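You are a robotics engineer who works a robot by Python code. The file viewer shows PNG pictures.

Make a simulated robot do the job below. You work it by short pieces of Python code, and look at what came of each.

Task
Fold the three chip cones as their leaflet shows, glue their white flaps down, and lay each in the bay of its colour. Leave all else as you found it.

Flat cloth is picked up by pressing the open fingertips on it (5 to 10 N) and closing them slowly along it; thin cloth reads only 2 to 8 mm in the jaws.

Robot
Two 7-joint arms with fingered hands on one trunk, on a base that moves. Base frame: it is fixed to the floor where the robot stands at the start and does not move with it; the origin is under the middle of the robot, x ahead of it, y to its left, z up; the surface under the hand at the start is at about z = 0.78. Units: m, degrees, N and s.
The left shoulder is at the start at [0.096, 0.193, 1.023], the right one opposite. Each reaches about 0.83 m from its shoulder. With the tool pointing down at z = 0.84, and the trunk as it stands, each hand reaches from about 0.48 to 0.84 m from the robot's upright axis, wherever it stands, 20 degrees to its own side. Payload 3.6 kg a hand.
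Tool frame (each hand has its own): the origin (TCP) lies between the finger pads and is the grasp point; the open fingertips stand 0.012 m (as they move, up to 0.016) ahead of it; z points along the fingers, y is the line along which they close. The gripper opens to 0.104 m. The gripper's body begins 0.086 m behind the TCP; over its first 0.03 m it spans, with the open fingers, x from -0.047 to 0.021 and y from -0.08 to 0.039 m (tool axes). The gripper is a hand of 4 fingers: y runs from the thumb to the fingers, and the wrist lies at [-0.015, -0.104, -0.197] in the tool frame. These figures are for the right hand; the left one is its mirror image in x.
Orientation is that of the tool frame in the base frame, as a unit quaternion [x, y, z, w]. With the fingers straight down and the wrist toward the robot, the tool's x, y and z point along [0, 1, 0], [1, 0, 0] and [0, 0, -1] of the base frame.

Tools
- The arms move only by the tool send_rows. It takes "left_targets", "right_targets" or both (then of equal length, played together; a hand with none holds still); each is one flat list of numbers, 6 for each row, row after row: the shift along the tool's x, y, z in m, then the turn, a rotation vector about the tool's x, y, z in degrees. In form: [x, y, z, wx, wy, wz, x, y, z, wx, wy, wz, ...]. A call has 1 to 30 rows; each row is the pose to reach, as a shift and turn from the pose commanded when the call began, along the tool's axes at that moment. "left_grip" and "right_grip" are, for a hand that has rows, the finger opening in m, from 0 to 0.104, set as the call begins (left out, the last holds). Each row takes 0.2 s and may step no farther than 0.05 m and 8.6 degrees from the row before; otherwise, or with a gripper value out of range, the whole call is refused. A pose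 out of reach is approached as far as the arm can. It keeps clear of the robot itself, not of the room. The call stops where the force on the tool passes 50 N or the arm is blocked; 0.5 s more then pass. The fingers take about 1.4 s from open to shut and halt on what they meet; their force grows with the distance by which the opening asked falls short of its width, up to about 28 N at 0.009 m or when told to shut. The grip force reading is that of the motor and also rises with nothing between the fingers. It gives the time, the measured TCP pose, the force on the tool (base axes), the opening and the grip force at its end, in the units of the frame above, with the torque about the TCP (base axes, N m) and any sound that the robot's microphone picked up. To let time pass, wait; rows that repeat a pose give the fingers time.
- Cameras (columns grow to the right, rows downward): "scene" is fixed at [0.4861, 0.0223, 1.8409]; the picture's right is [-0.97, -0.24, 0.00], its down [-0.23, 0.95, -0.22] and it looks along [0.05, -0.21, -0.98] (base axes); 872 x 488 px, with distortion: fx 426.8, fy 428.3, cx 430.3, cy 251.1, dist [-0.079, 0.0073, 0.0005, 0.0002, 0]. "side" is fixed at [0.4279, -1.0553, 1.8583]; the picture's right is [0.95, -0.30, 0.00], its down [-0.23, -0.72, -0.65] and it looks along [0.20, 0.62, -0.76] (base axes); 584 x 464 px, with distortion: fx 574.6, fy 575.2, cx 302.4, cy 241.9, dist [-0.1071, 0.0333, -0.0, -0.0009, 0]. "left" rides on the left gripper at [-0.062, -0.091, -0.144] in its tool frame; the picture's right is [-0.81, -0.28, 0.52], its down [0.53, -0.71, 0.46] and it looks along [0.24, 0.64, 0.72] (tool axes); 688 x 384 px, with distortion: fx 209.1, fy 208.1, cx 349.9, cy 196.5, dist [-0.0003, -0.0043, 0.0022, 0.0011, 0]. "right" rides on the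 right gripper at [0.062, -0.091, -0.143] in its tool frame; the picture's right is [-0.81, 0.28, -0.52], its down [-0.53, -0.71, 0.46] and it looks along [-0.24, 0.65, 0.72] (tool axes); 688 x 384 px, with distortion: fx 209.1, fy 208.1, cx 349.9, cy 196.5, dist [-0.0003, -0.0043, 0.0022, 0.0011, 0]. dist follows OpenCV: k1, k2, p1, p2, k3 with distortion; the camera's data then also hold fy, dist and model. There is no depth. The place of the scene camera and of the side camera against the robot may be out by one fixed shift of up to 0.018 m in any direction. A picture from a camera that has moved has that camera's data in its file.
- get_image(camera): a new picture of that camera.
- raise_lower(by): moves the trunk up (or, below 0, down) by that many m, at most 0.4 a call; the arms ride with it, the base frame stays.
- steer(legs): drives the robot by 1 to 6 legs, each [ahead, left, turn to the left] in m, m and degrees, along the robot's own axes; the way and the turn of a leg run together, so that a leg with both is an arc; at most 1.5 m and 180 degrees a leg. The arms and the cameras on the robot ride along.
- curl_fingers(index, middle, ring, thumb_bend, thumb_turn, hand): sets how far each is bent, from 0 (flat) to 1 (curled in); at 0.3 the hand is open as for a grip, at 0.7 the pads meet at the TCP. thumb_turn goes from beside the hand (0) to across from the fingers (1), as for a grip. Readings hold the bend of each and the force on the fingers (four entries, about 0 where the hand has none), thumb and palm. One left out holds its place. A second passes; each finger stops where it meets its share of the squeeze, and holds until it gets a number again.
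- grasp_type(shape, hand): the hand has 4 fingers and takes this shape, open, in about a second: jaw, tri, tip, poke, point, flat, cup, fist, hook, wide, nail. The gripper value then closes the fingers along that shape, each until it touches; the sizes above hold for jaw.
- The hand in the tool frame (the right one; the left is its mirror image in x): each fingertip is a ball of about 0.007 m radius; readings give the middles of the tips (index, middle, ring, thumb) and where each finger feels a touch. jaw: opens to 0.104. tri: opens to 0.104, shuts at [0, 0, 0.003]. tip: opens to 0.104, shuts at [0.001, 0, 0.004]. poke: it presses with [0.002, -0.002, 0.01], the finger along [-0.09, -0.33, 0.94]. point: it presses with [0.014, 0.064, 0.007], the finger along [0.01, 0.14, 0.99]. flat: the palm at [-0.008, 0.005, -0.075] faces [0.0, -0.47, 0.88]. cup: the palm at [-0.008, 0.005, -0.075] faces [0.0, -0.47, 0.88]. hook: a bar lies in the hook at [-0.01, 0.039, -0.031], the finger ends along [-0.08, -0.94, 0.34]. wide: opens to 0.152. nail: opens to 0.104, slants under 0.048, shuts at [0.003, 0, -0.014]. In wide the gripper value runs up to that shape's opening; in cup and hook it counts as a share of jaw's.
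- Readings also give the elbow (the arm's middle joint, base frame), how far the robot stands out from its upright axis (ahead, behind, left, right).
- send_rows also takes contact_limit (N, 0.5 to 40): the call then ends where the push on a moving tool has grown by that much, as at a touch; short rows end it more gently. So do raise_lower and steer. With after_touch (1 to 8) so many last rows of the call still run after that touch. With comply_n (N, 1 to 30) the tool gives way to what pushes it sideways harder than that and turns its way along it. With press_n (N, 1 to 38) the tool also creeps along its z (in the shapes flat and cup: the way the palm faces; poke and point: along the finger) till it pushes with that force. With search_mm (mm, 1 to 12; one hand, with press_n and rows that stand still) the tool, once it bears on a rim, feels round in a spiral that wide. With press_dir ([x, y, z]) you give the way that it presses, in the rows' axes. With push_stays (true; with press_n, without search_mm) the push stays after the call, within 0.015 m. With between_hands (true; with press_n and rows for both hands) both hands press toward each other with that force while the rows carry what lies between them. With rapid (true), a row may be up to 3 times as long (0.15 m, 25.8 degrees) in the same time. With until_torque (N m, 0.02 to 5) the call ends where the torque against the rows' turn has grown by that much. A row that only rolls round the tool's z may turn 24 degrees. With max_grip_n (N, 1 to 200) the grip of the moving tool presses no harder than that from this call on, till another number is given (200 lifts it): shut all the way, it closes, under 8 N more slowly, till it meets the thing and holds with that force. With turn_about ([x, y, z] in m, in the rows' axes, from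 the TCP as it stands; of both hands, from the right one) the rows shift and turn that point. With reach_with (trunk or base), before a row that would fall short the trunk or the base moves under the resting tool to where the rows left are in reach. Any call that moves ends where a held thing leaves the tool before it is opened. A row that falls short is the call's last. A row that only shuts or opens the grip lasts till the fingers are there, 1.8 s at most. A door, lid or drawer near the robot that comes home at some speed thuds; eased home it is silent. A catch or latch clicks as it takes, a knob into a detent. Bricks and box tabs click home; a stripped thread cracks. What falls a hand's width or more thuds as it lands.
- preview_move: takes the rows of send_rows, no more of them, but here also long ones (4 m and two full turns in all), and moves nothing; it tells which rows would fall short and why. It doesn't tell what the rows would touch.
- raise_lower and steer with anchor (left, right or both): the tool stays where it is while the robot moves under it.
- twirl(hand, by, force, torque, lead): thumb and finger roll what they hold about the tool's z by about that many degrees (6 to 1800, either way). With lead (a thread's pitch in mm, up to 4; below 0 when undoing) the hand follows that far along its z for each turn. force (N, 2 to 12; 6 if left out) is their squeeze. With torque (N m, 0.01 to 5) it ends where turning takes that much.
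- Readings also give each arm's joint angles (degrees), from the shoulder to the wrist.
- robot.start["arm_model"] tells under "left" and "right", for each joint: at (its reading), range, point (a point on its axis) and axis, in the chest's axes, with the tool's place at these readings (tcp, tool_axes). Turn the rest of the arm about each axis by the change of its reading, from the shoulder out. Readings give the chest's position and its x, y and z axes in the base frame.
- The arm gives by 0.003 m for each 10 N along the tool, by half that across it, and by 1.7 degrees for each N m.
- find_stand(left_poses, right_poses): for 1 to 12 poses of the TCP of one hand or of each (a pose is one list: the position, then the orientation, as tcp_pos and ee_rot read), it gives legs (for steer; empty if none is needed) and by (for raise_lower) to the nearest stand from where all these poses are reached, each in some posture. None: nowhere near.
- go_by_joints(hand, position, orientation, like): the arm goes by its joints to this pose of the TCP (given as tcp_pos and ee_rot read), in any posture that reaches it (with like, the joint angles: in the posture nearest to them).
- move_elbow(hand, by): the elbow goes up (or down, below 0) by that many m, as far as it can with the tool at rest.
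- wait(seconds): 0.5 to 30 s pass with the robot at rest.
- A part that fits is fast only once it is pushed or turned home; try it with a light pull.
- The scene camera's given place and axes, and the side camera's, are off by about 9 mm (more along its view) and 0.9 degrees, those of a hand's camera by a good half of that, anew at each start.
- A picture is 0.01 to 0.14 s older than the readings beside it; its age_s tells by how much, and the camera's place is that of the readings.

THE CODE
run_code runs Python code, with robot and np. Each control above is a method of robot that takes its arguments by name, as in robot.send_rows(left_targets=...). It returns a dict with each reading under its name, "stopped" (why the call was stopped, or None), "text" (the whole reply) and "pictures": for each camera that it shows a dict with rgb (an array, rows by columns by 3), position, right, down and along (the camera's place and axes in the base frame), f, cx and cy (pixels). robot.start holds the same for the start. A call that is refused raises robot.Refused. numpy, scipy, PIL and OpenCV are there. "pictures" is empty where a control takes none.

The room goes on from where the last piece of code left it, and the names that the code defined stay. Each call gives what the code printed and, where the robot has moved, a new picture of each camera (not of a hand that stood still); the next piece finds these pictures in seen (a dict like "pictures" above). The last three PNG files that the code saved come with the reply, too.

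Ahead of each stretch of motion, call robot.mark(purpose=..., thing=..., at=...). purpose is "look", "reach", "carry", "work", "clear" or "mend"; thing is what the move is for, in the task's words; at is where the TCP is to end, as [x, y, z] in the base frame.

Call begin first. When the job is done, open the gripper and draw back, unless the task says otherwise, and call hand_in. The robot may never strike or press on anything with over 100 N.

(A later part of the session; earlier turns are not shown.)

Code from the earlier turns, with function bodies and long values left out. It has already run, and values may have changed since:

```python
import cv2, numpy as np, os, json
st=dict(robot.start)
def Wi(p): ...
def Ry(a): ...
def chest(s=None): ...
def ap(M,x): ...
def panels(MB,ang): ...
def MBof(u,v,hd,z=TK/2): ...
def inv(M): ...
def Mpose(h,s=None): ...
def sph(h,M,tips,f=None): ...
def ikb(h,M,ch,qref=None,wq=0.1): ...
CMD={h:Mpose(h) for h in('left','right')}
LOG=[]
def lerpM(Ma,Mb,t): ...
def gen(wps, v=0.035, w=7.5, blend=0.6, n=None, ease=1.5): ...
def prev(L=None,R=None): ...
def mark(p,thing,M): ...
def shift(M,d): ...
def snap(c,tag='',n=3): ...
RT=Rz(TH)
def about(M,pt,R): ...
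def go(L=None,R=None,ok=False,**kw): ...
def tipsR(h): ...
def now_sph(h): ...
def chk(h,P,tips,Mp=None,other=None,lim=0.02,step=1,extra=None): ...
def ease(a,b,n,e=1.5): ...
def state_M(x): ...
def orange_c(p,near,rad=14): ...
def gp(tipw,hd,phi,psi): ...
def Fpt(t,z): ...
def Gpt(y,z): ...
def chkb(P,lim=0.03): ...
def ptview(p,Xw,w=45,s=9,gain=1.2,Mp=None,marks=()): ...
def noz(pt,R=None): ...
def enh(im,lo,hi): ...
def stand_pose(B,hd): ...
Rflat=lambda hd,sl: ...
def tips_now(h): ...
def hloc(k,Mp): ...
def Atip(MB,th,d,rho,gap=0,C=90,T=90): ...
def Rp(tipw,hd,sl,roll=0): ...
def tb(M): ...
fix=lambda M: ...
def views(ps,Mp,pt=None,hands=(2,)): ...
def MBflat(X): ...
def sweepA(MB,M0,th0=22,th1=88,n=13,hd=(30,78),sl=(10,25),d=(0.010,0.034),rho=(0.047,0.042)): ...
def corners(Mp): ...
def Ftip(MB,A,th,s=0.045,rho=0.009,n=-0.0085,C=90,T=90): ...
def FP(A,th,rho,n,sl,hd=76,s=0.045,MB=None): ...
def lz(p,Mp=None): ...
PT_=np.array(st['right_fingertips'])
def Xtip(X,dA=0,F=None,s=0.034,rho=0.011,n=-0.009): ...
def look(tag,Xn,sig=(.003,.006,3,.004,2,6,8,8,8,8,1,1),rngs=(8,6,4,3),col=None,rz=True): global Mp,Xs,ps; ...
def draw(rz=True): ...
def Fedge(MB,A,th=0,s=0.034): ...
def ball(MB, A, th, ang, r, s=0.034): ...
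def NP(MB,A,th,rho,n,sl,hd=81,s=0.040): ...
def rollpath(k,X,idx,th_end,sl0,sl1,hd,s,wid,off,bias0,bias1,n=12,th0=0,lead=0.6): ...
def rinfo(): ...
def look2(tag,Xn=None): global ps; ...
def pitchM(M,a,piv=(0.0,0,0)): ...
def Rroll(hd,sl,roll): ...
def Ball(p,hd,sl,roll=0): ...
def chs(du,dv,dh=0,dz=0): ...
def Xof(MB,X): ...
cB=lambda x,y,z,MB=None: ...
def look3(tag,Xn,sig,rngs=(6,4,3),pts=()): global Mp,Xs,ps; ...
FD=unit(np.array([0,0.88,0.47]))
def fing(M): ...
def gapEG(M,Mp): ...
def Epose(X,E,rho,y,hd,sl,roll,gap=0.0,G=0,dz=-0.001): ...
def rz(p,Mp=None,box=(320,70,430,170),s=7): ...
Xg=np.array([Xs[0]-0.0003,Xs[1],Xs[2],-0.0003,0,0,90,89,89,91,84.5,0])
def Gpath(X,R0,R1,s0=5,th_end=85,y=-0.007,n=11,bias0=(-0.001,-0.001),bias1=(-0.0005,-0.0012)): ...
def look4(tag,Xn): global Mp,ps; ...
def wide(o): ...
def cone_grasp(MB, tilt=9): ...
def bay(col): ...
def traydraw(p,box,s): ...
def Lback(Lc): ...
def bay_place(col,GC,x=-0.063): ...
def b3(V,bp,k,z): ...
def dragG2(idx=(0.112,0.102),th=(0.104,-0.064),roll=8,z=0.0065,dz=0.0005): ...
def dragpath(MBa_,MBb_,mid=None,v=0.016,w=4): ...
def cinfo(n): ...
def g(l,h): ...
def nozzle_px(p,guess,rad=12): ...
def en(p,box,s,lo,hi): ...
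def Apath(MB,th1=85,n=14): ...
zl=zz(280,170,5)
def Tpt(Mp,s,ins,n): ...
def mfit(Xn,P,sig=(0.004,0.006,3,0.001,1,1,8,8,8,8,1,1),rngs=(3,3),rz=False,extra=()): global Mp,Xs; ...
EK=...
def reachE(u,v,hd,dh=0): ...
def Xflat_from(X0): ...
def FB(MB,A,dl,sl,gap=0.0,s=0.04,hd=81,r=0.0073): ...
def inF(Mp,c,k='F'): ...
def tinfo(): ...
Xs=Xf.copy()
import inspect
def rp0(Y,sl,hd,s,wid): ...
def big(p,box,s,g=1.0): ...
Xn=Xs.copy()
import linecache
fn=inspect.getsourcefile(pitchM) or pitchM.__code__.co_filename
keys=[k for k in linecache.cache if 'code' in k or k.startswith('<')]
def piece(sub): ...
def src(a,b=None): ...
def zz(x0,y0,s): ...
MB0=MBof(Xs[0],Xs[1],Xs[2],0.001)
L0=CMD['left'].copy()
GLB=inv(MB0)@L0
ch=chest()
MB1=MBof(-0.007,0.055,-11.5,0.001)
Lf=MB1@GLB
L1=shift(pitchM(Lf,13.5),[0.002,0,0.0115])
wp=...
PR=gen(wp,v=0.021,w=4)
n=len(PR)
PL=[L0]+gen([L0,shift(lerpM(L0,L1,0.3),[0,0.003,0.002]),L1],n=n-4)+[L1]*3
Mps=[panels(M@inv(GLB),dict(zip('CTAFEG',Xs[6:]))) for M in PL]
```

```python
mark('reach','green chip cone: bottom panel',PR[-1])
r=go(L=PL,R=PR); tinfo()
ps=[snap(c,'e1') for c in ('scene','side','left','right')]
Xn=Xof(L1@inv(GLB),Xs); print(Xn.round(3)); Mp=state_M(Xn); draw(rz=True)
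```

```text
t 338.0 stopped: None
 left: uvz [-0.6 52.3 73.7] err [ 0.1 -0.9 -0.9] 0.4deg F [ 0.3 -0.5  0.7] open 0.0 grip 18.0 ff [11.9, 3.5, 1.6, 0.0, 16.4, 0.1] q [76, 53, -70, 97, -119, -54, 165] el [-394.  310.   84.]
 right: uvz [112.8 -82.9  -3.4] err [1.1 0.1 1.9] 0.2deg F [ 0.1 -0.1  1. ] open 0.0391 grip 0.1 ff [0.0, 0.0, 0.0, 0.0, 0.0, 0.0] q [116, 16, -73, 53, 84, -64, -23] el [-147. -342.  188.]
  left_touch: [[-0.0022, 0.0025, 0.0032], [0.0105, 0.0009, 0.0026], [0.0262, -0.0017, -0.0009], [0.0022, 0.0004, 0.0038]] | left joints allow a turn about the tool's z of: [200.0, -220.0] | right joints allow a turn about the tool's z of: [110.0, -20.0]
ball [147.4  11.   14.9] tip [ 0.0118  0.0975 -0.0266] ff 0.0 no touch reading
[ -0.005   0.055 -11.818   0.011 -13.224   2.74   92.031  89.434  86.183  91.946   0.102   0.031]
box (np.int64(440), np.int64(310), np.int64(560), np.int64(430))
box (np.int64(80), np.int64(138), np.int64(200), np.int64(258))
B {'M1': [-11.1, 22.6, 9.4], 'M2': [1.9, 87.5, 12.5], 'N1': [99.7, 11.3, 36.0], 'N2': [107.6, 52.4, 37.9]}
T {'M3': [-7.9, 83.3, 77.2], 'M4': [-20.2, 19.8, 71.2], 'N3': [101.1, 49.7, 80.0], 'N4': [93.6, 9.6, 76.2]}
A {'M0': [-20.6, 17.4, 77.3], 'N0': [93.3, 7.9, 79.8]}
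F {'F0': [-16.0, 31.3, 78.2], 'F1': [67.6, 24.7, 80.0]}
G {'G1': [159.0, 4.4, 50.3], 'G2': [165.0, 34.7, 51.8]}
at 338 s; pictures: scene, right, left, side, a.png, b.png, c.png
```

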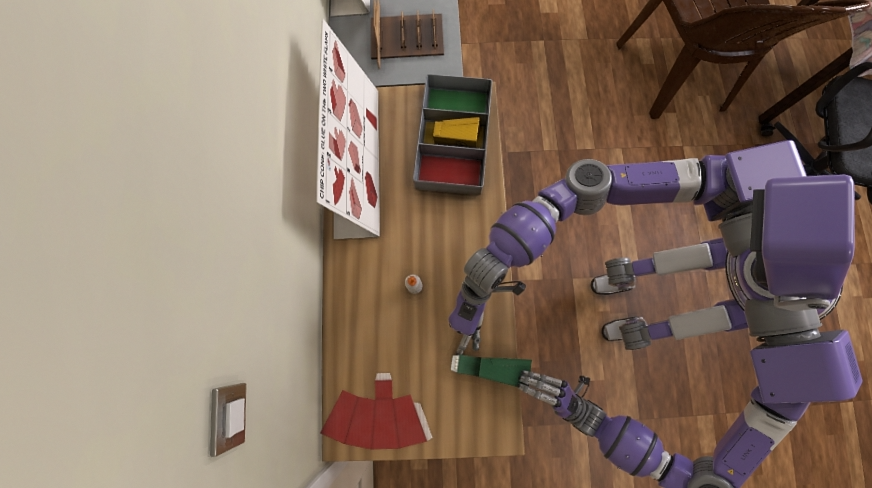

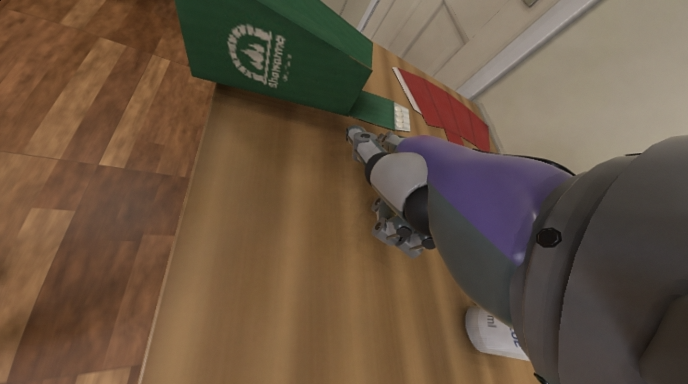

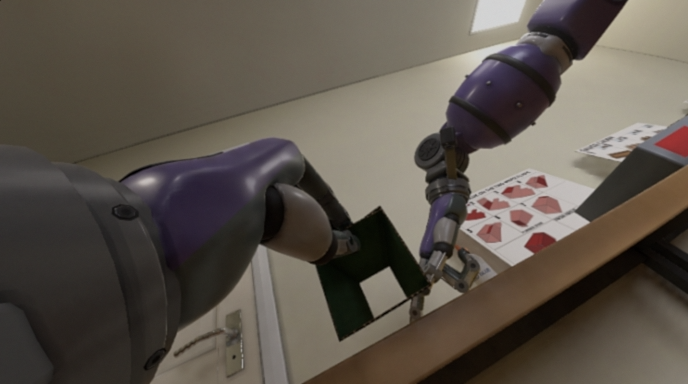

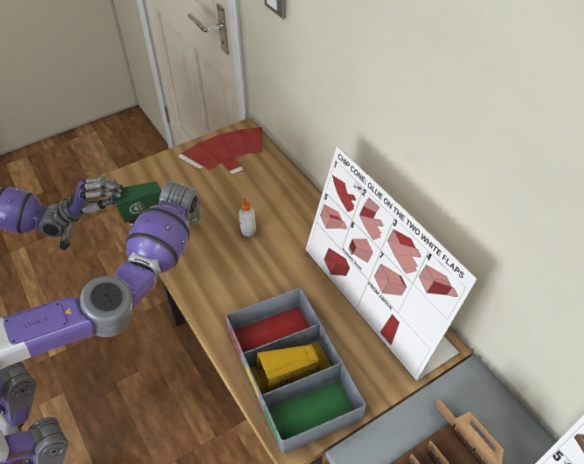

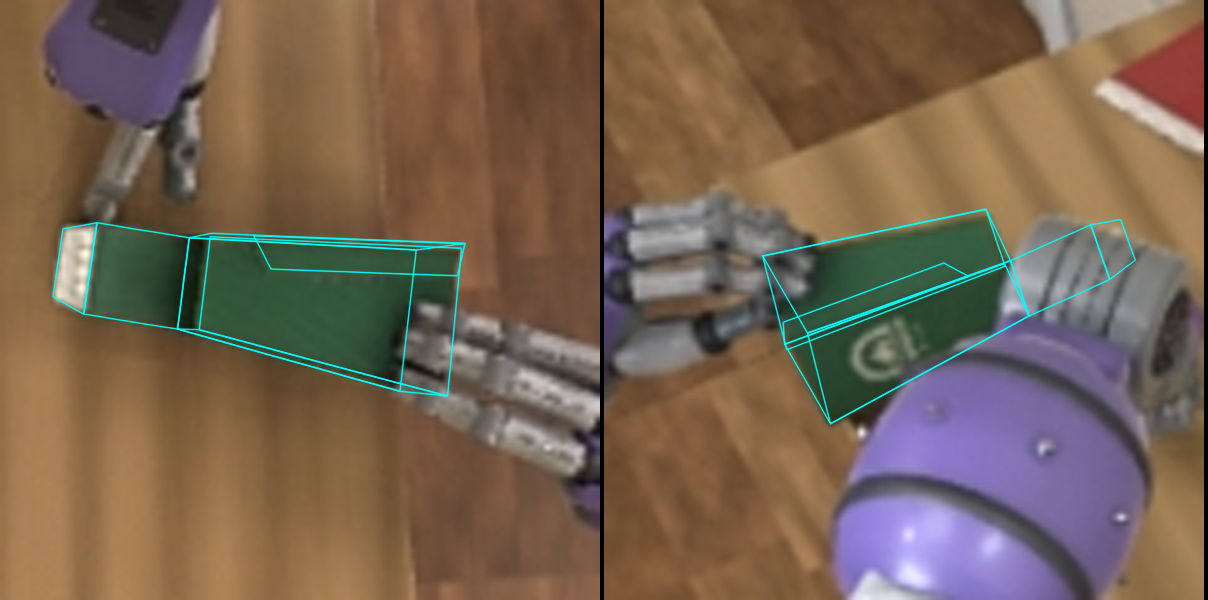

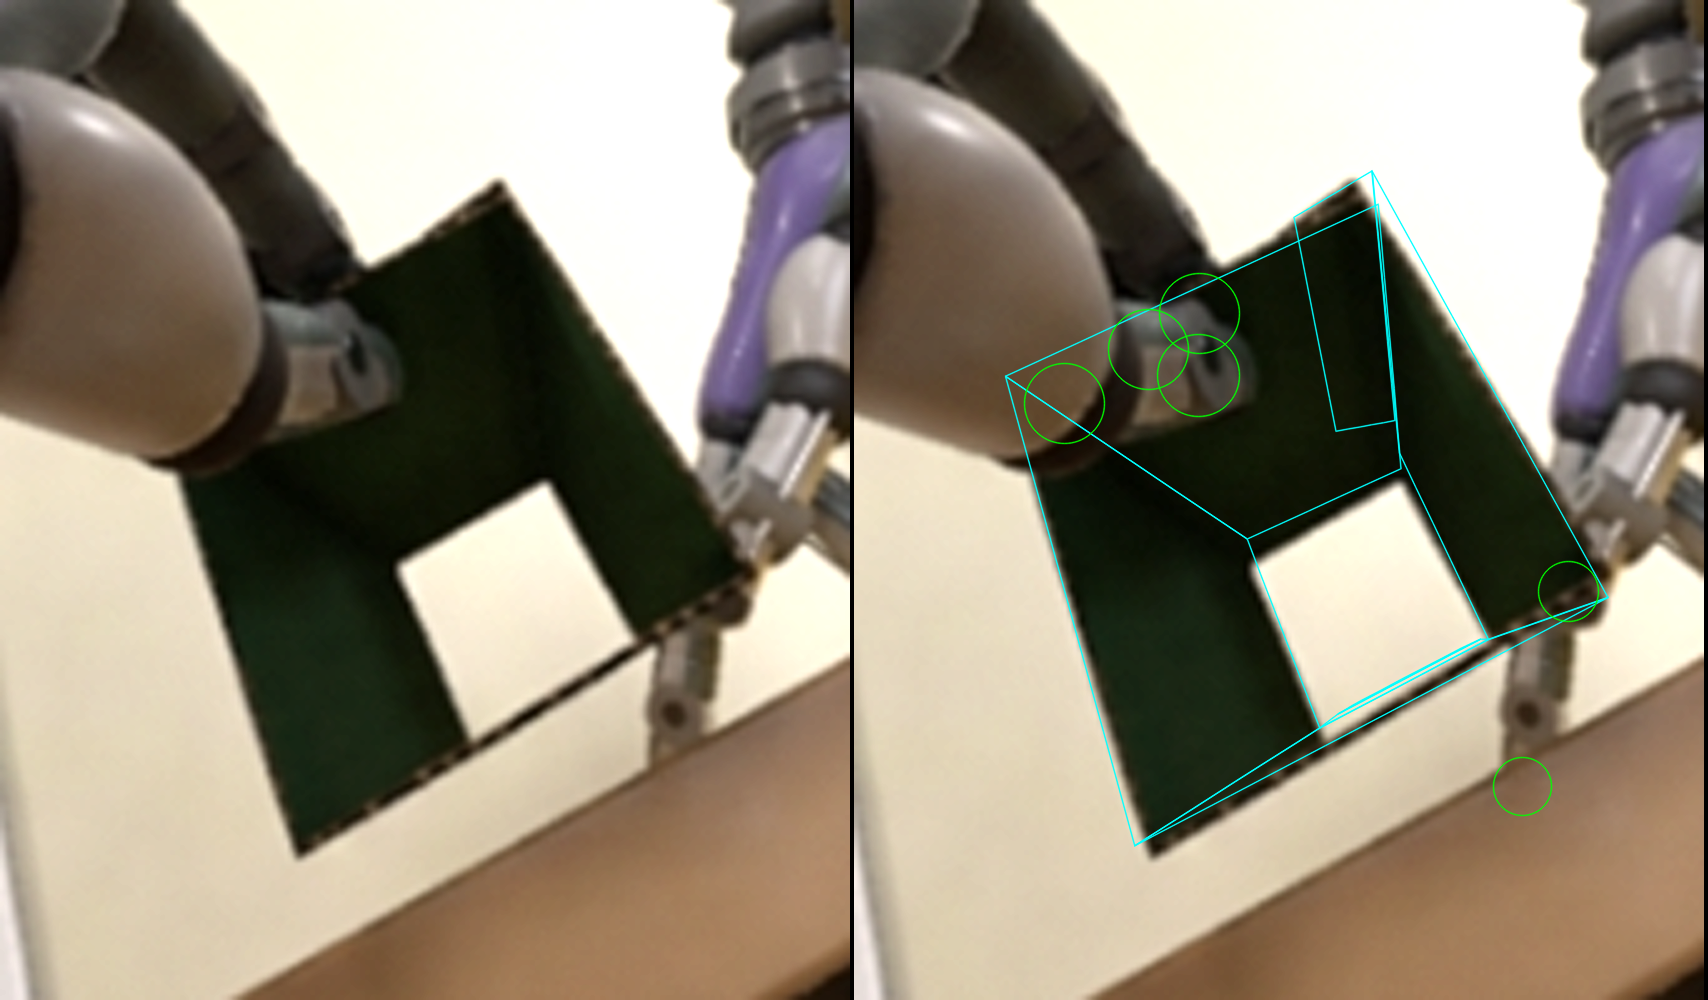

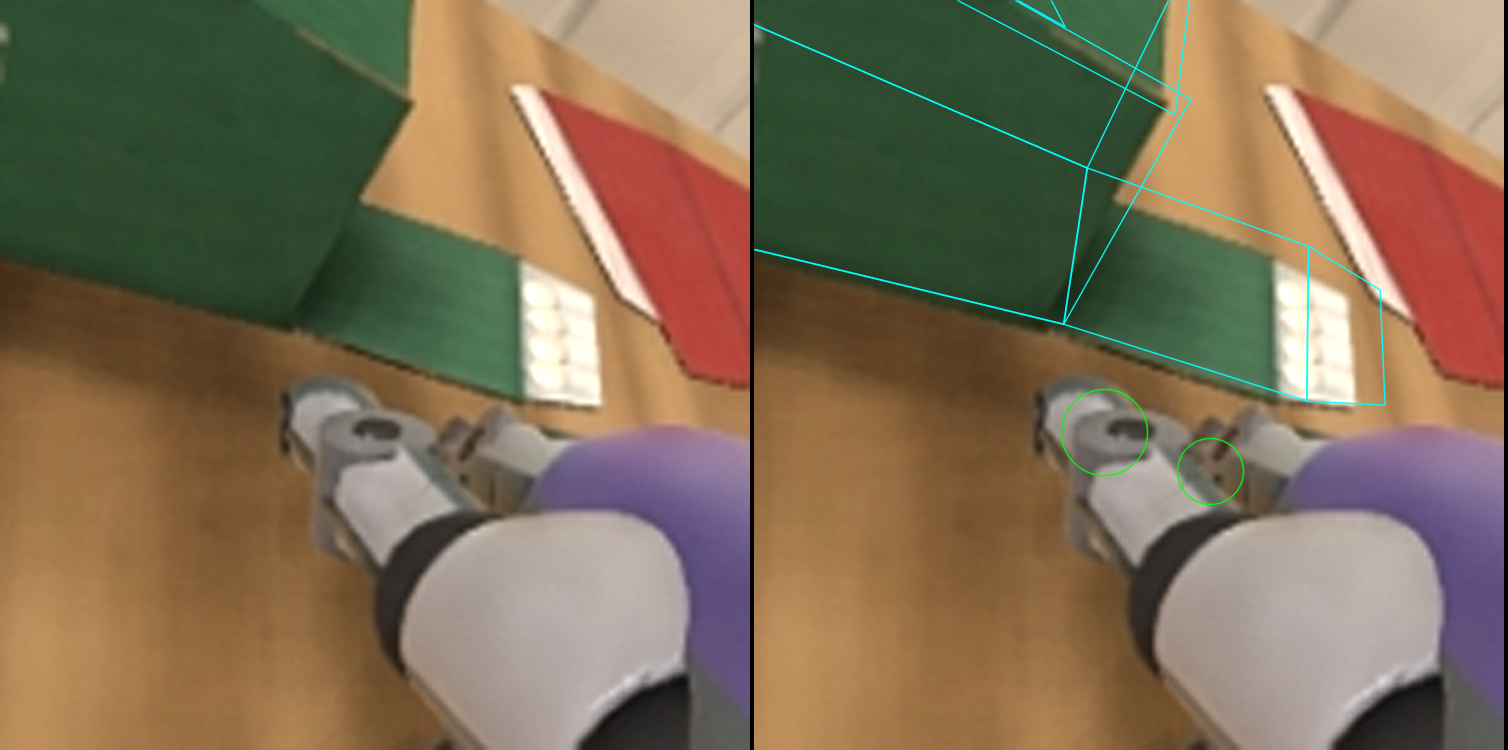

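```python
Ld=about(Lf,Lf[:3,3],RT@Ry(0.7)@RT.T); Ld=shift(Ld,[0,0,-0.0005])
mid=shift(lerpM(CMD['left'],Ld,0.6),[0,0,0.002])
PL=gen([CMD['left'],mid,Ld],n=8)
Mr=Ball(cB(0.155,-0.013,0.0145,MB1),63,32)
PR=gen([CMD['right'],Mr],n=8)
mark('work','green chip cone: fold bottom up',PR[-1])
r=go(L=PL,R=PR); tinfo()
ps=[snap(c,'e2') for c in ('scene','side','left','right')]
Xn=Xof(MB1,Xs); Xn[10]=35; Mp=state_M(Xn); draw(rz=True)
```

```text
t 339.9 stopped: None
 left: uvz [12.4 52.4 64.2] err [ 0.3 -0.8  2.7] 0.5deg F [ 0.5 -0.4  5. ] open 0.0 grip 18.4 ff [12.7, 5.0, 3.2, 0.0, 15.4, 0.0] q [76, 56, -68, 103, -107, -40, 163] el [-402.  317.   96.]
 right: uvz [108.6 -82.7  -3.4] err [-0.5 -1.6  0.1] 0.5deg F [-0.1 -0.6 -0.3] open 0.0395 grip 0.7 ff [0.7, 0.0, 0.1, 0.0, 0.1, 0.1] q [115, 17, -72, 56, 84, -64, -21] el [-150. -350.  184.]
  left_touch: [[-0.0019, 0.0029, 0.0035], [0.0106, 0.0028, 0.0041], [0.0279, 0.0008, 0.0011], [0.0016, -0.0004, 0.0013]] | right_touch: [[0.0156, 0.0943, -0.0345], -, -, -] | left joints allow a turn about the tool's z of: [120.0, -200.0] | right joints allow a turn about the tool's z of: [120.0, -20.0]
ball [143.4   9.1  15.2] tip [ 0.0105  0.0962 -0.025 ] ff 0.7 touch along/up/side -6.1 7.5 5.1
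box (np.int64(437), np.int64(309), np.int64(557), np.int64(429))
box (np.int64(83), np.int64(144), np.int64(203), np.int64(264))
B {'M1': [-13.2, 22.6, 1.0], 'M2': [0.1, 87.5, 1.0], 'N1': [100.8, 11.3, 1.0], 'N2': [108.9, 52.4, 1.0]}
T {'M3': [5.7, 83.3, 66.2], 'M4': [-7.6, 19.8, 63.2], 'N3': [112.4, 49.7, 43.5], 'N4': [104.1, 9.6, 41.5]}
A {'M0': [-6.6, 17.4, 69.3], 'N0': [104.7, 7.9, 45.1]}
F {'F0': [-1.9, 31.3, 69.1], 'F1': [79.8, 24.7, 51.3]}
G {'G1': [150.9, 6.5, 36.1], 'G2': [157.0, 36.8, 36.2]}
at 340 s; pictures: scene, right, left, side, a.png, b.png, c.png
```

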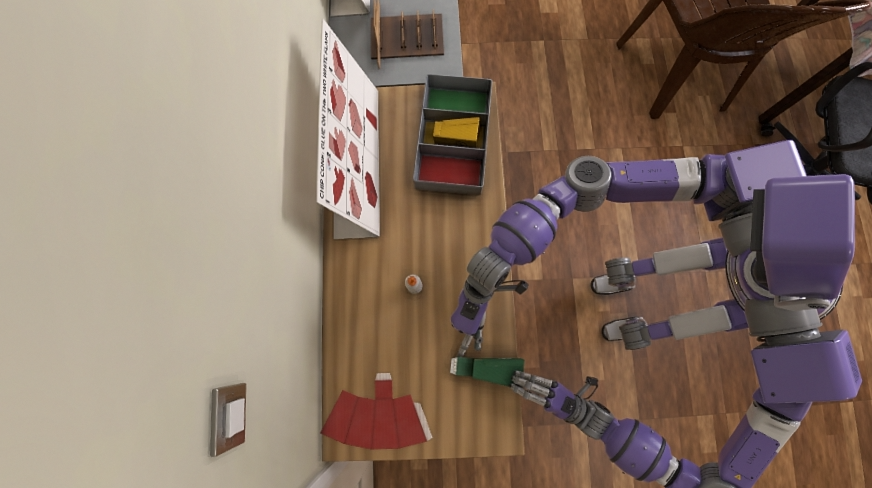

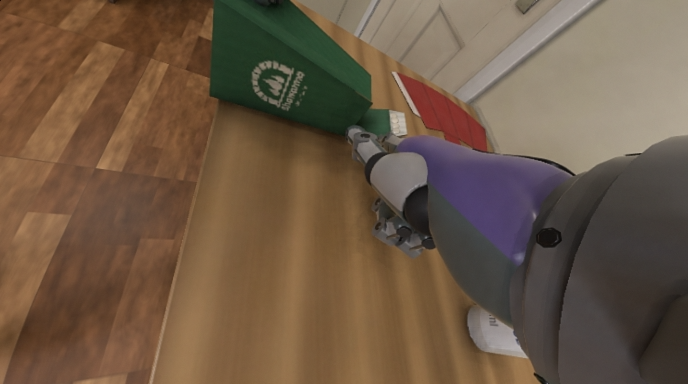

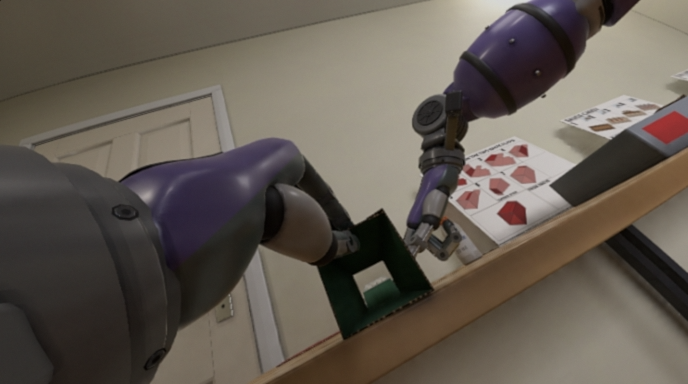

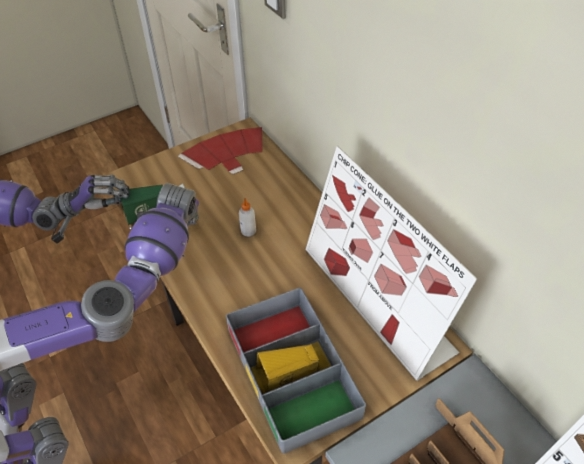

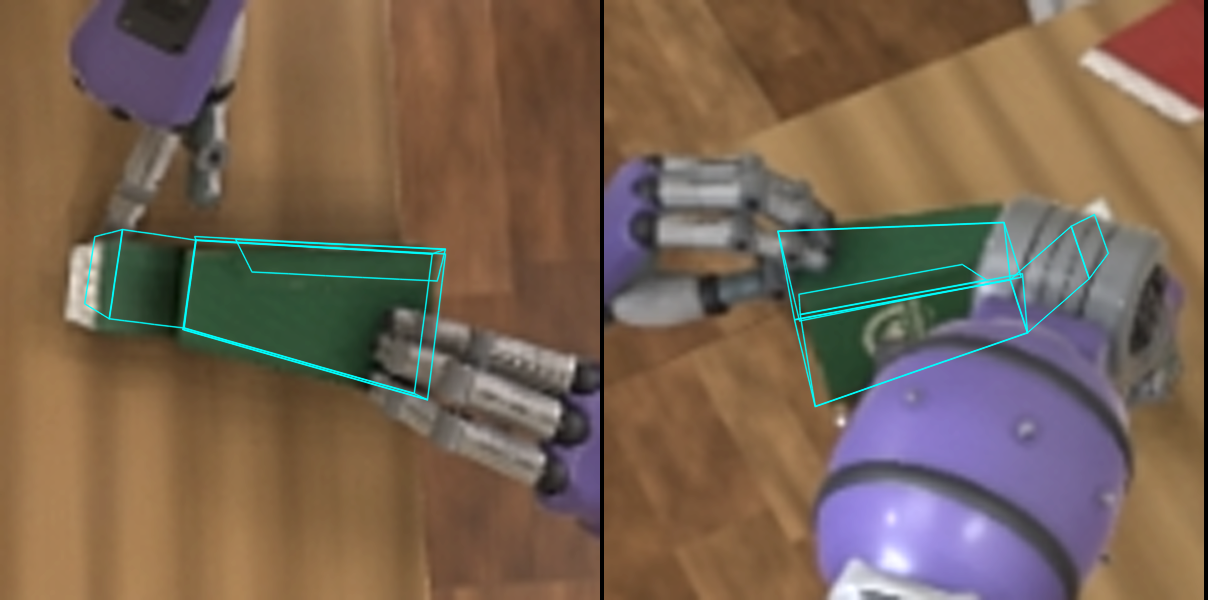

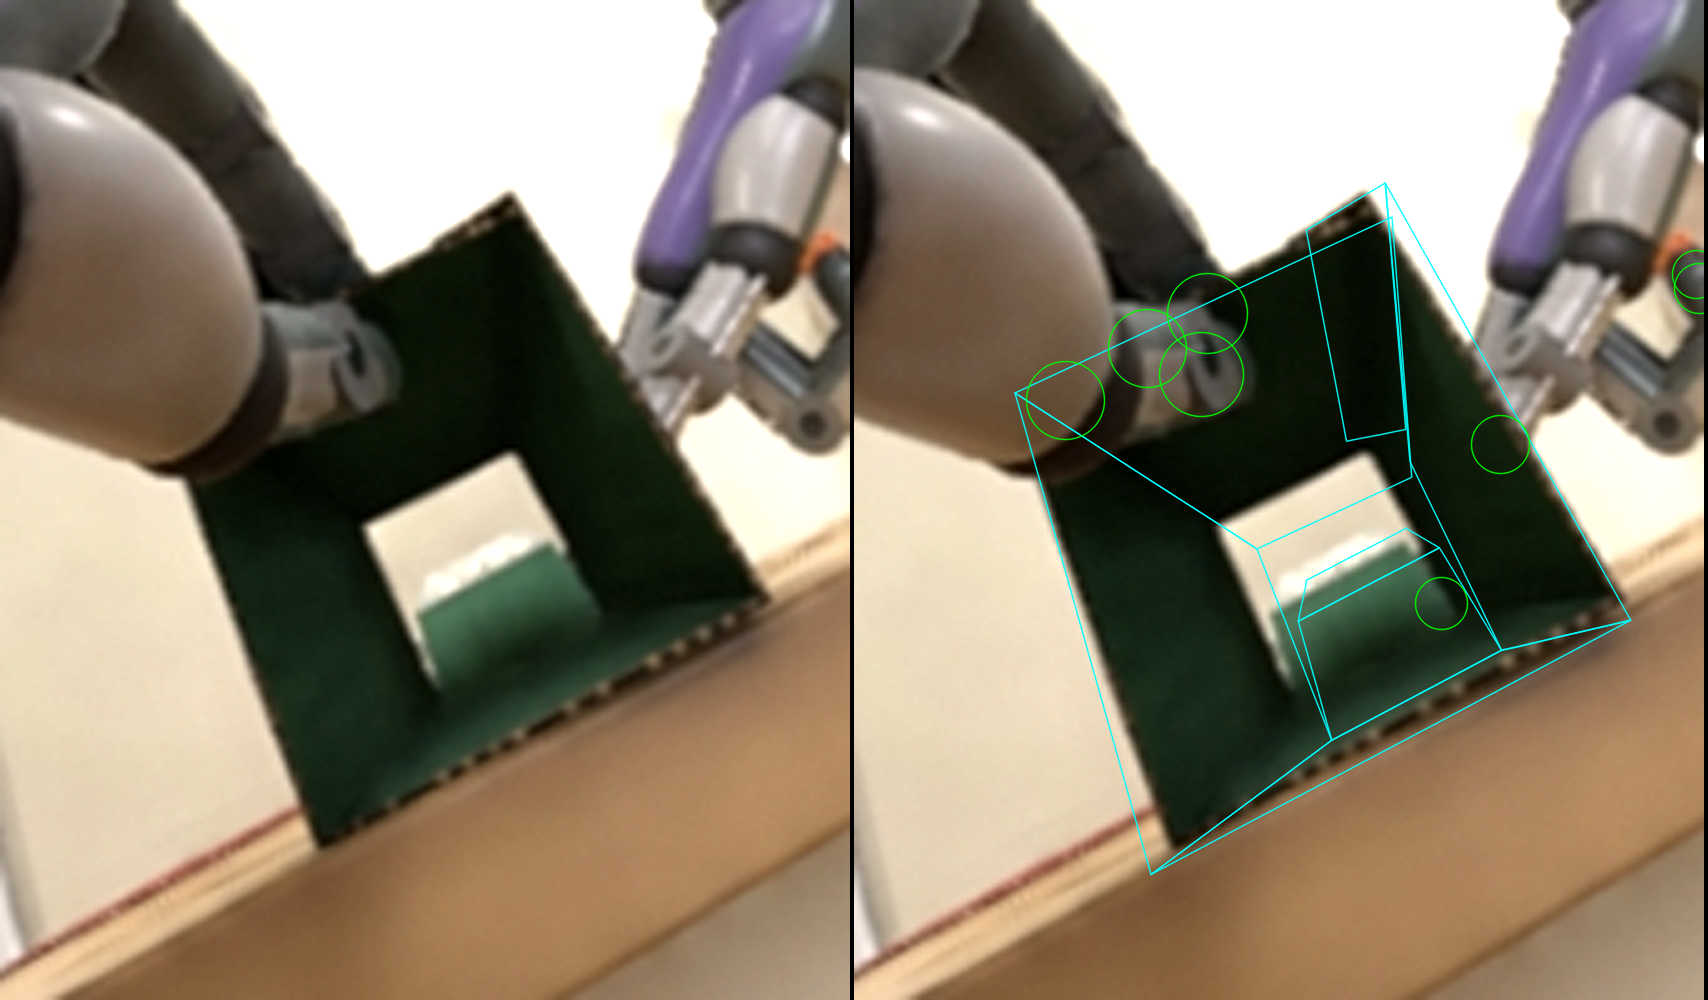

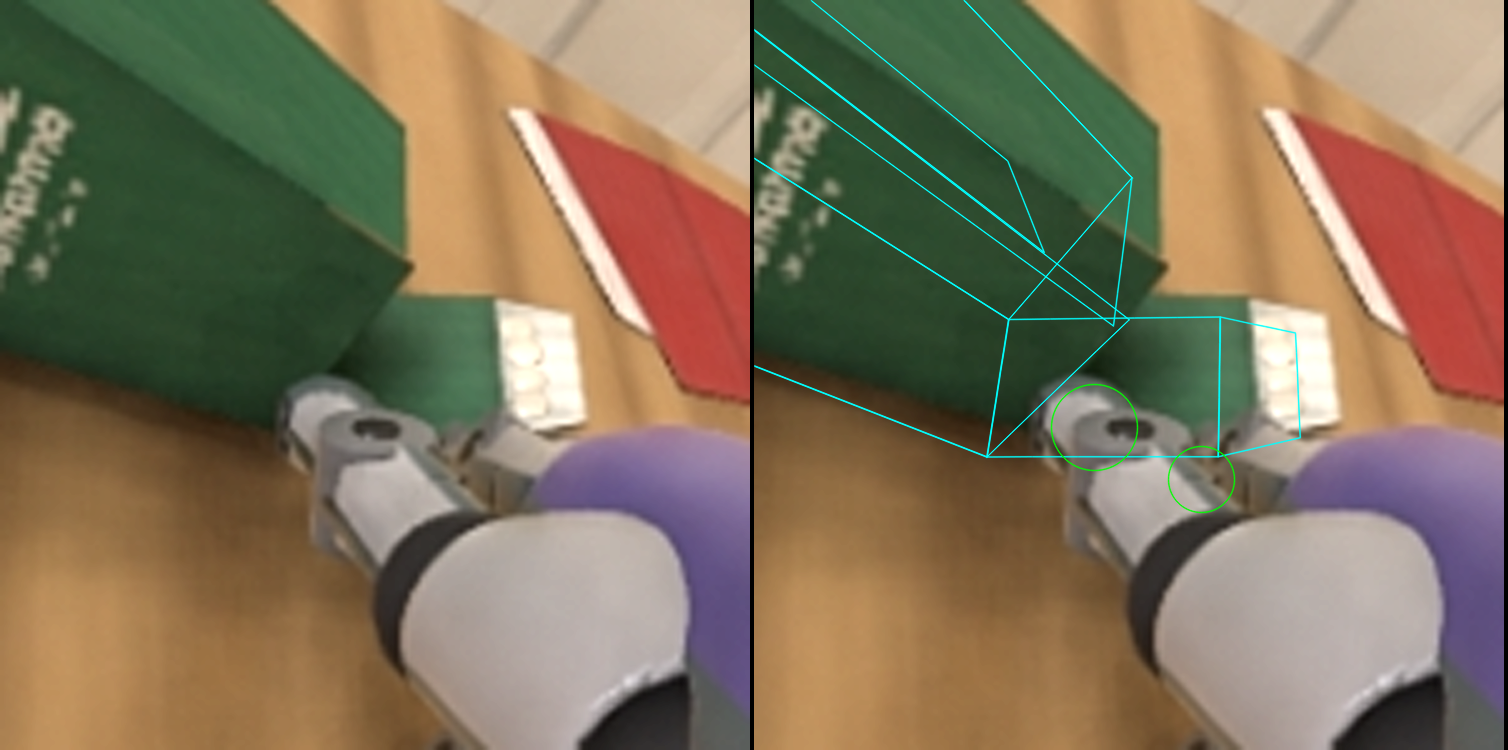

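```python
zr=zz(290,50,5)
ex=[(3,'A','N0',zr(412,267)),(3,'T','N3',zr(404,128)),(3,'E','E2',zr(497,298)),(3,'G','G2',zr(571,315)),(3,'G','G1',zr(584,418))]
Xn[10]=26
mfit(Xn,dict(M1=(768,600),M2=(320,850),M4=(517,210),N3=(362,525),N4=(514,450),N2=(440,705),E1=(555,543),E2=(417,612)),sig=(.005,.005,4,.003,5,2,2,2,2,1,10,2),rz=True,extra=ex)
print(Xs.round(4)); print((ap(inv(Mp['E']),ap(Mpose('right'),tipsR('right')[0]))*1e3).round(1), gapEG(Mpose('right'),Mp)*1e3)
print(st['left_wrist_torque'])
```

```text
fit n 404 u,v,z mm [-2.9 51.9  1.9] hd,pitch,roll [-8.3 -3.6 -0.7] {'C': 90.3, 'T': 89.3, 'A': 87.4, 'F': 92.0, 'E': 26.1, 'G': -0.4}
box (np.int64(436), np.int64(310), np.int64(556), np.int64(430))
box (np.int64(84), np.int64(142), np.int64(204), np.int64(262))
B {'M1': [-7.3, 19.3, 2.3], 'M2': [2.4, 84.8, 1.6], 'N1': [106.9, 14.2, 9.3], 'N2': [112.7, 55.7, 8.8]}
T {'M3': [4.9, 84.2, 67.1], 'M4': [-4.9, 20.0, 67.0], 'N3': [114.2, 55.4, 51.5], 'N4': [108.2, 14.8, 51.4]}
A {'M0': [-4.5, 17.2, 71.1], 'N0': [108.4, 12.9, 53.6]}
F {'F0': [-0.6, 31.4, 70.5], 'F1': [82.3, 28.5, 57.6]}
G {'G1': [160.3, 12.1, 39.4], 'G2': [164.8, 42.7, 39.1]}
[-0.0029  0.0519 -8.3399  0.0019 -3.5627 -0.6968 90.2524 89.2658 87.3638 92.0081 26.0691 -0.3895]
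Traceback (most recent call last):
  File "code232", line 6, in <module>
    print(Xs.round(4)); print((ap(inv(Mp['E']),ap(Mpose('right'),tipsR('right')[0]))*1e3).round(1), gapEG(Mpose('right'),Mp)*1e3)
                                                                                                    ~~~~~^^^^^^^^^^^^^^^^^^^
  File "code107", line 11, in gapEG
    C,r=fing(M); return min((poly_d(C,Mp[k],PAN[k])-r).min() for k in'EG')-0.0007
        ~~~~^^^
  File "code107", line 7, in fing
    a=np.arange(0,0.045,0.002); C=PT_[0]-a[:,None]*FD; b=a[a>=0.009]; C2=PT_[0]-b[:,None]*FD+0.0035*FB
                                                                                             ~~~~~~^~~
TypeError: unsupported operand type(s) for *: 'float' and 'function'
at 340 s; pictures: a.png, b.png, c.png
```

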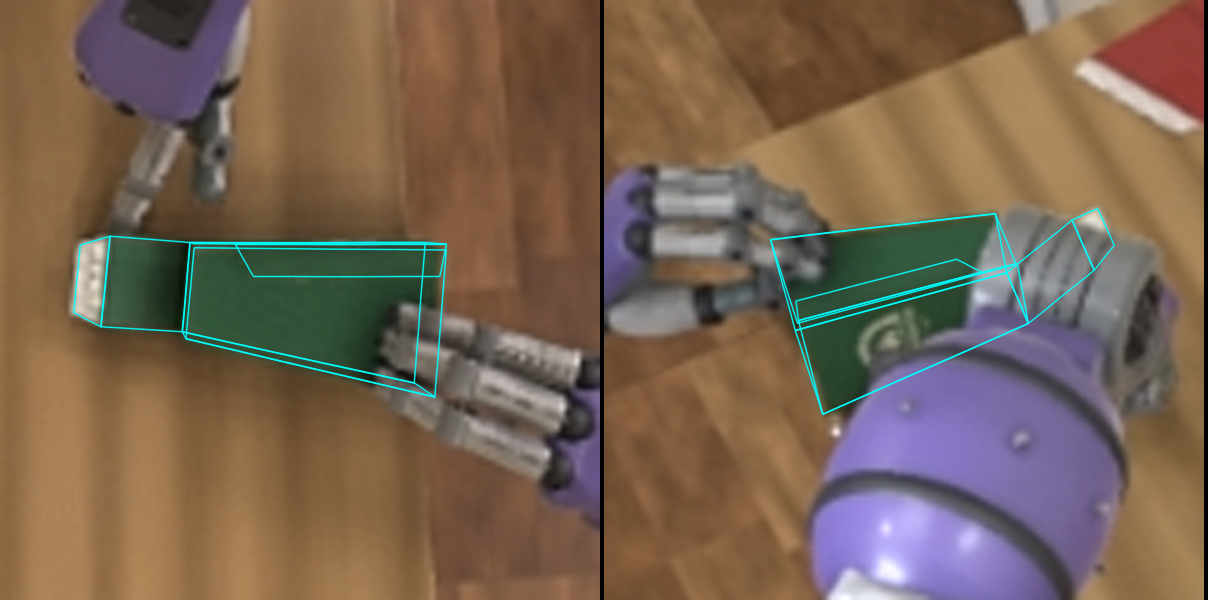

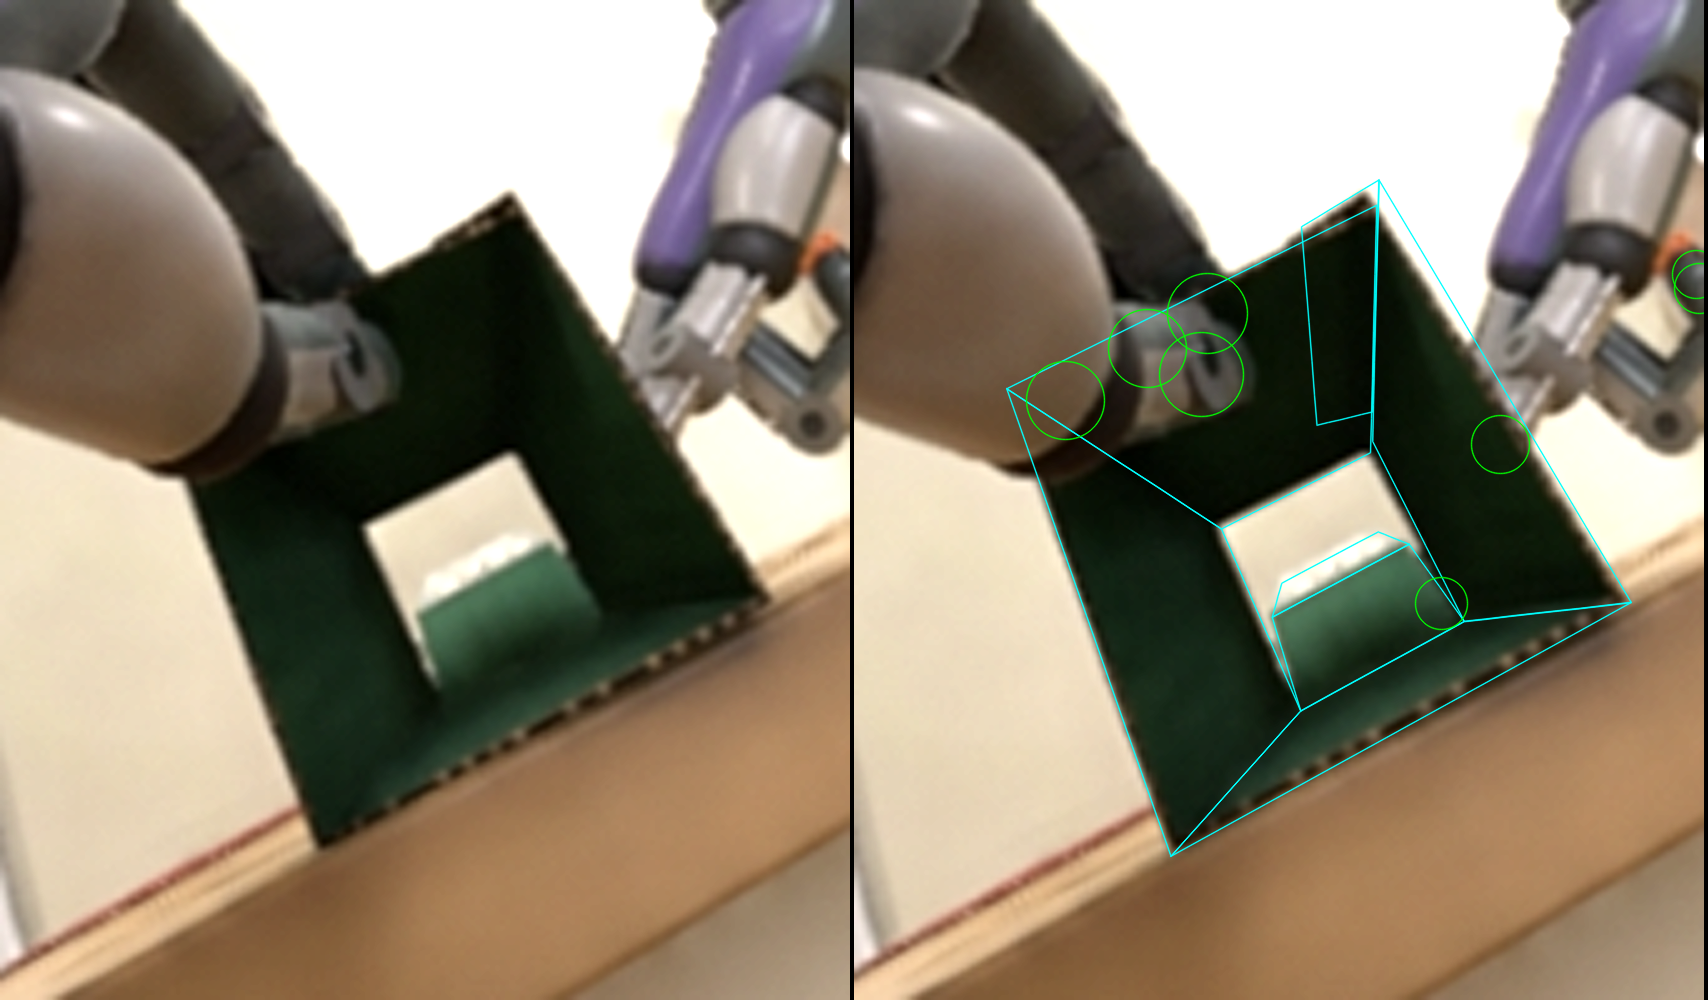

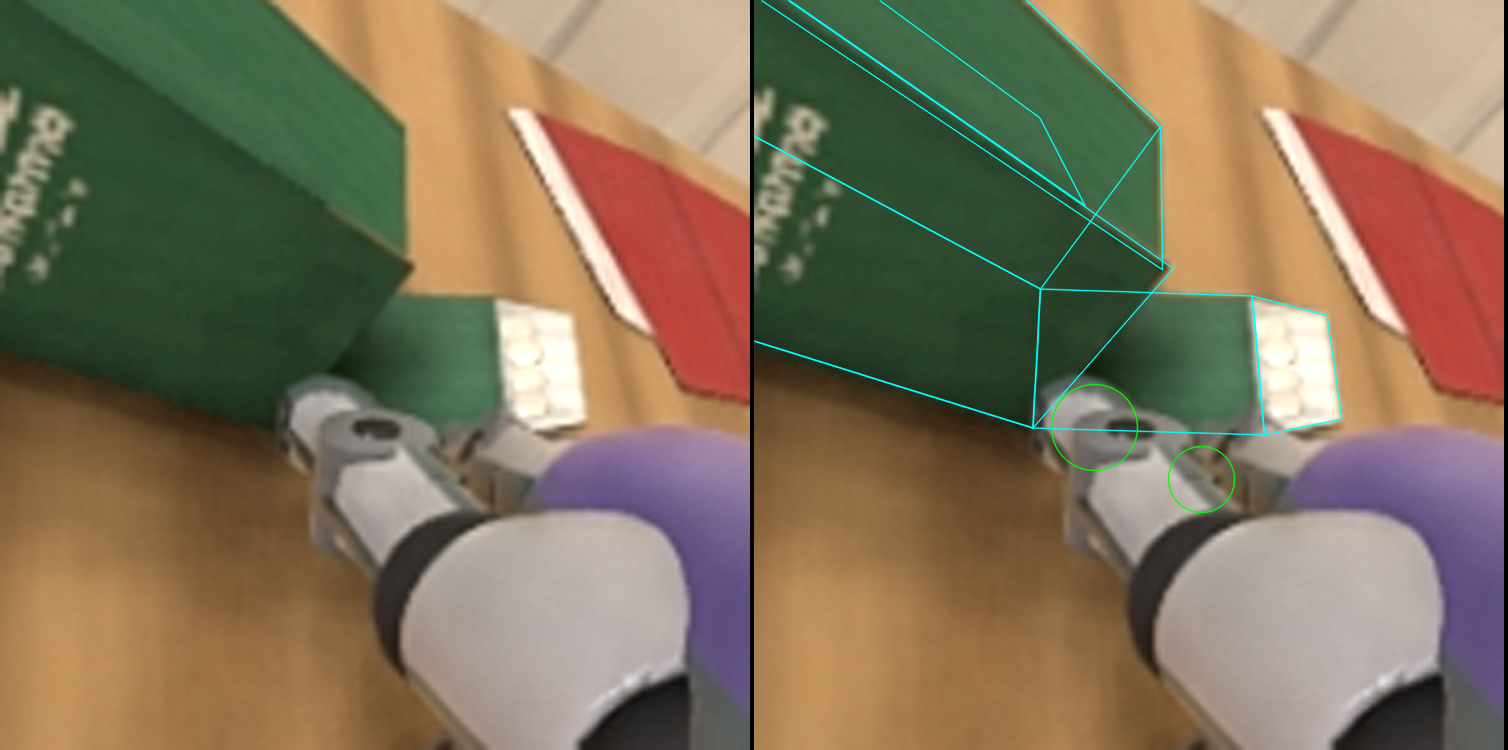

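```python
FBK=np.array([0,0.47,-0.88])
def fing(M):
    a=np.arange(0,0.045,0.002); C=PT_[0]-a[:,None]*FD; b=a[a>=0.009]; C2=PT_[0]-b[:,None]*FD+0.0035*FBK
    C3=np.array([PT_[0]+0.0068*FD+0.0019*FBK+[q,0,0] for q in(-0.0035,0,0.0035)])
    return ap(M,np.vstack([C,C2,C3])),np.r_[np.full(len(C),0.0066),np.full(len(C2),0.007),np.full(3,0.0007)]
print(FD,(ap(inv(Mp['E']),ap(Mpose('right'),tipsR('right')[0]))*1e3).round(1), gapEG(Mpose('right'),Mp)*1e3)
Xe=Xs.copy(); Xe[0]=-0.0035; Xe[3:6]=[0.001,0,0]
wp=[CMD['right']]
for k in EK:
    M,n=Epose(Xe,*k); wp.append(M); Y=Xe.copy(); Y[10]=k[0]; e=ap(state_M(Y)['G'],[0.1755,k[2],0]); print(k[0],round(n*1e3,1),(Wi(ap(M,PT_[0]))*1e3).round(1),'edge',(Wi(e)*1e3).round(1))
P=gen(wp,v=0.0068,w=3); print(len(P),(Wi(ap(CMD['right'],PT_[0]))*1e3).round(1))
Y=Xe.copy(); Y[10]=0
chk('right',P,PT_,Mp=state_M(Y),other=now_sph('left'))
Ld2=pitchM(CMD['left'],-3.6,piv=(0,0.05,0)); print(tb(Ld2),tb(CMD['left']))
# what the yellow fold looked like
for i in (71,72,73,74): 
    l=LOG[i]; print(i,(Wi(ap(Mpose('right',l),l['right_fingertips'][0]))*1e3).round(1),l['right_fingertips'][0],l.get('right_touch'))
print(Xg)
```

```text
[0.     0.8821 0.4711] [149.3 -21.2 -13.1] -1.0413814745791703
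35 -13.8 [156.7   9.2  18.5] edge [156.5   9.2  36. ]
35 -17.2 [164.7  16.1  19.1] edge [157.6  17.1  36. ]
44 -15.7 [162.3  20.5  30.7] edge [152.2  21.9  43.5]
58 -12.0 [151.2  23.   46.2] edge [140.8  24.5  52.9]
72 -9.2 [136.5  25.1  57.1] edge [127.4  26.4  59.2]
85 -7.7 [121.7  27.2  62.6] edge [114.   28.3  62. ]
14 [142.3  11.4  14.5]
right 14 rows margin 36 maxstep 3 (array([115.,  16., -73.,  54.,  85., -63., -22.]), array([116.,  19., -72.,  53., 104., -62., -28.]))
    table:8(idx7@0) T:14(idx7@13) A:13(th8@4) F:18(th8@0) E:7(idx7@0) G:8(idx7@0)
[16.  53.3 60.6] [12.1 53.3 61.5]
71 [146.2  19.7  17.5] [0.0122, 0.0952, -0.0245] [[0.0167, 0.0937, -0.0324], None, None, None]
72 [119.4  37.4  60.4] [0.0122, 0.0952, -0.0245] None
73 [100.8  40.2  53.4] [0.0109, 0.097, -0.0249] [[0.0143, 0.0978, -0.0217], None, None, None]
74 [100.4  40.4  52.5] [0.0112, 0.0971, -0.0264] [[0.0132, 0.0978, -0.022], None, None, None]
[-0.0093  0.0547 -3.6433 -0.0003  0.      0.     90.     89.     89.     91.     84.5     0.    ]
at 340 s; pictures: none, as the robot has not moved
```

```python
PL=[lerpM(CMD['left'],Ld2,t) for t in ease(0,1,4)]+[Ld2]*(len(P)-4)
mark('work','green chip cone: fold bottom up',P[-1])
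r=go(L=PL,R=P); tinfo()
ps=[snap(c,'e3') for c in ('scene','side','left','right')]
Xn=Xe.copy(); Xn[10]=84; Mp=state_M(Xn); draw(rz=True)
```

```text
t 343.2 stopped: None
 left: uvz [15.1 52.2 63. ] err [-0.9 -1.   2.4] 0.3deg F [-1.1  0.2  4.6] open 0.0 grip 18.4 ff [12.4, 5.2, 4.0, 0.1, 15.6, 0.0] q [77, 57, -67, 104, -103, -36, 162] el [-402.  319.  101.]
 right: uvz [ 89.  -61.2  29.4] err [ 1.2 -1.4  2.4] 0.4deg F [-0.3  0.2  0. ] open 0.0395 grip 0.3 ff [0.2, 0.0, 0.0, 0.0, 0.0, 0.0] q [112, 18, -64, 54, 97, -66, -27] el [-148. -356.  176.]
  left_touch: [[-0.0022, 0.0026, 0.0037], [0.011, 0.0016, 0.0039], [0.0268, -0.0009, 0.0002], [0.0019, -0.0003, 0.0023]] | left joints allow a turn about the tool's z of: [110.0, -190.0] | right joints allow a turn about the tool's z of: [120.0, -20.0]
ball [124.6  25.7  66.3] tip [ 0.0113  0.0968 -0.0262] ff 0.2 no touch reading
box (np.int64(436), np.int64(309), np.int64(556), np.int64(429))
box (np.int64(84), np.int64(143), np.int64(204), np.int64(263))
B {'M1': [-7.9, 19.2, 1.0], 'M2': [1.8, 84.8, 1.0], 'N1': [106.5, 14.2, 1.0], 'N2': [112.3, 55.7, 1.0]}
T {'M3': [8.1, 82.8, 66.3], 'M4': [-1.7, 18.6, 65.4], 'N3': [116.3, 54.4, 43.5], 'N4': [110.3, 13.9, 43.0]}
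A {'M0': [-1.0, 15.8, 69.4], 'N0': [110.7, 12.0, 45.1]}
F {'F0': [2.9, 30.0, 68.8], 'F1': [84.8, 27.4, 51.0]}
G {'G1': [113.6, 18.2, 61.8], 'G2': [118.0, 48.9, 62.0]}
at 343 s; pictures: scene, right, left, side, a.png, b.png, c.png
```

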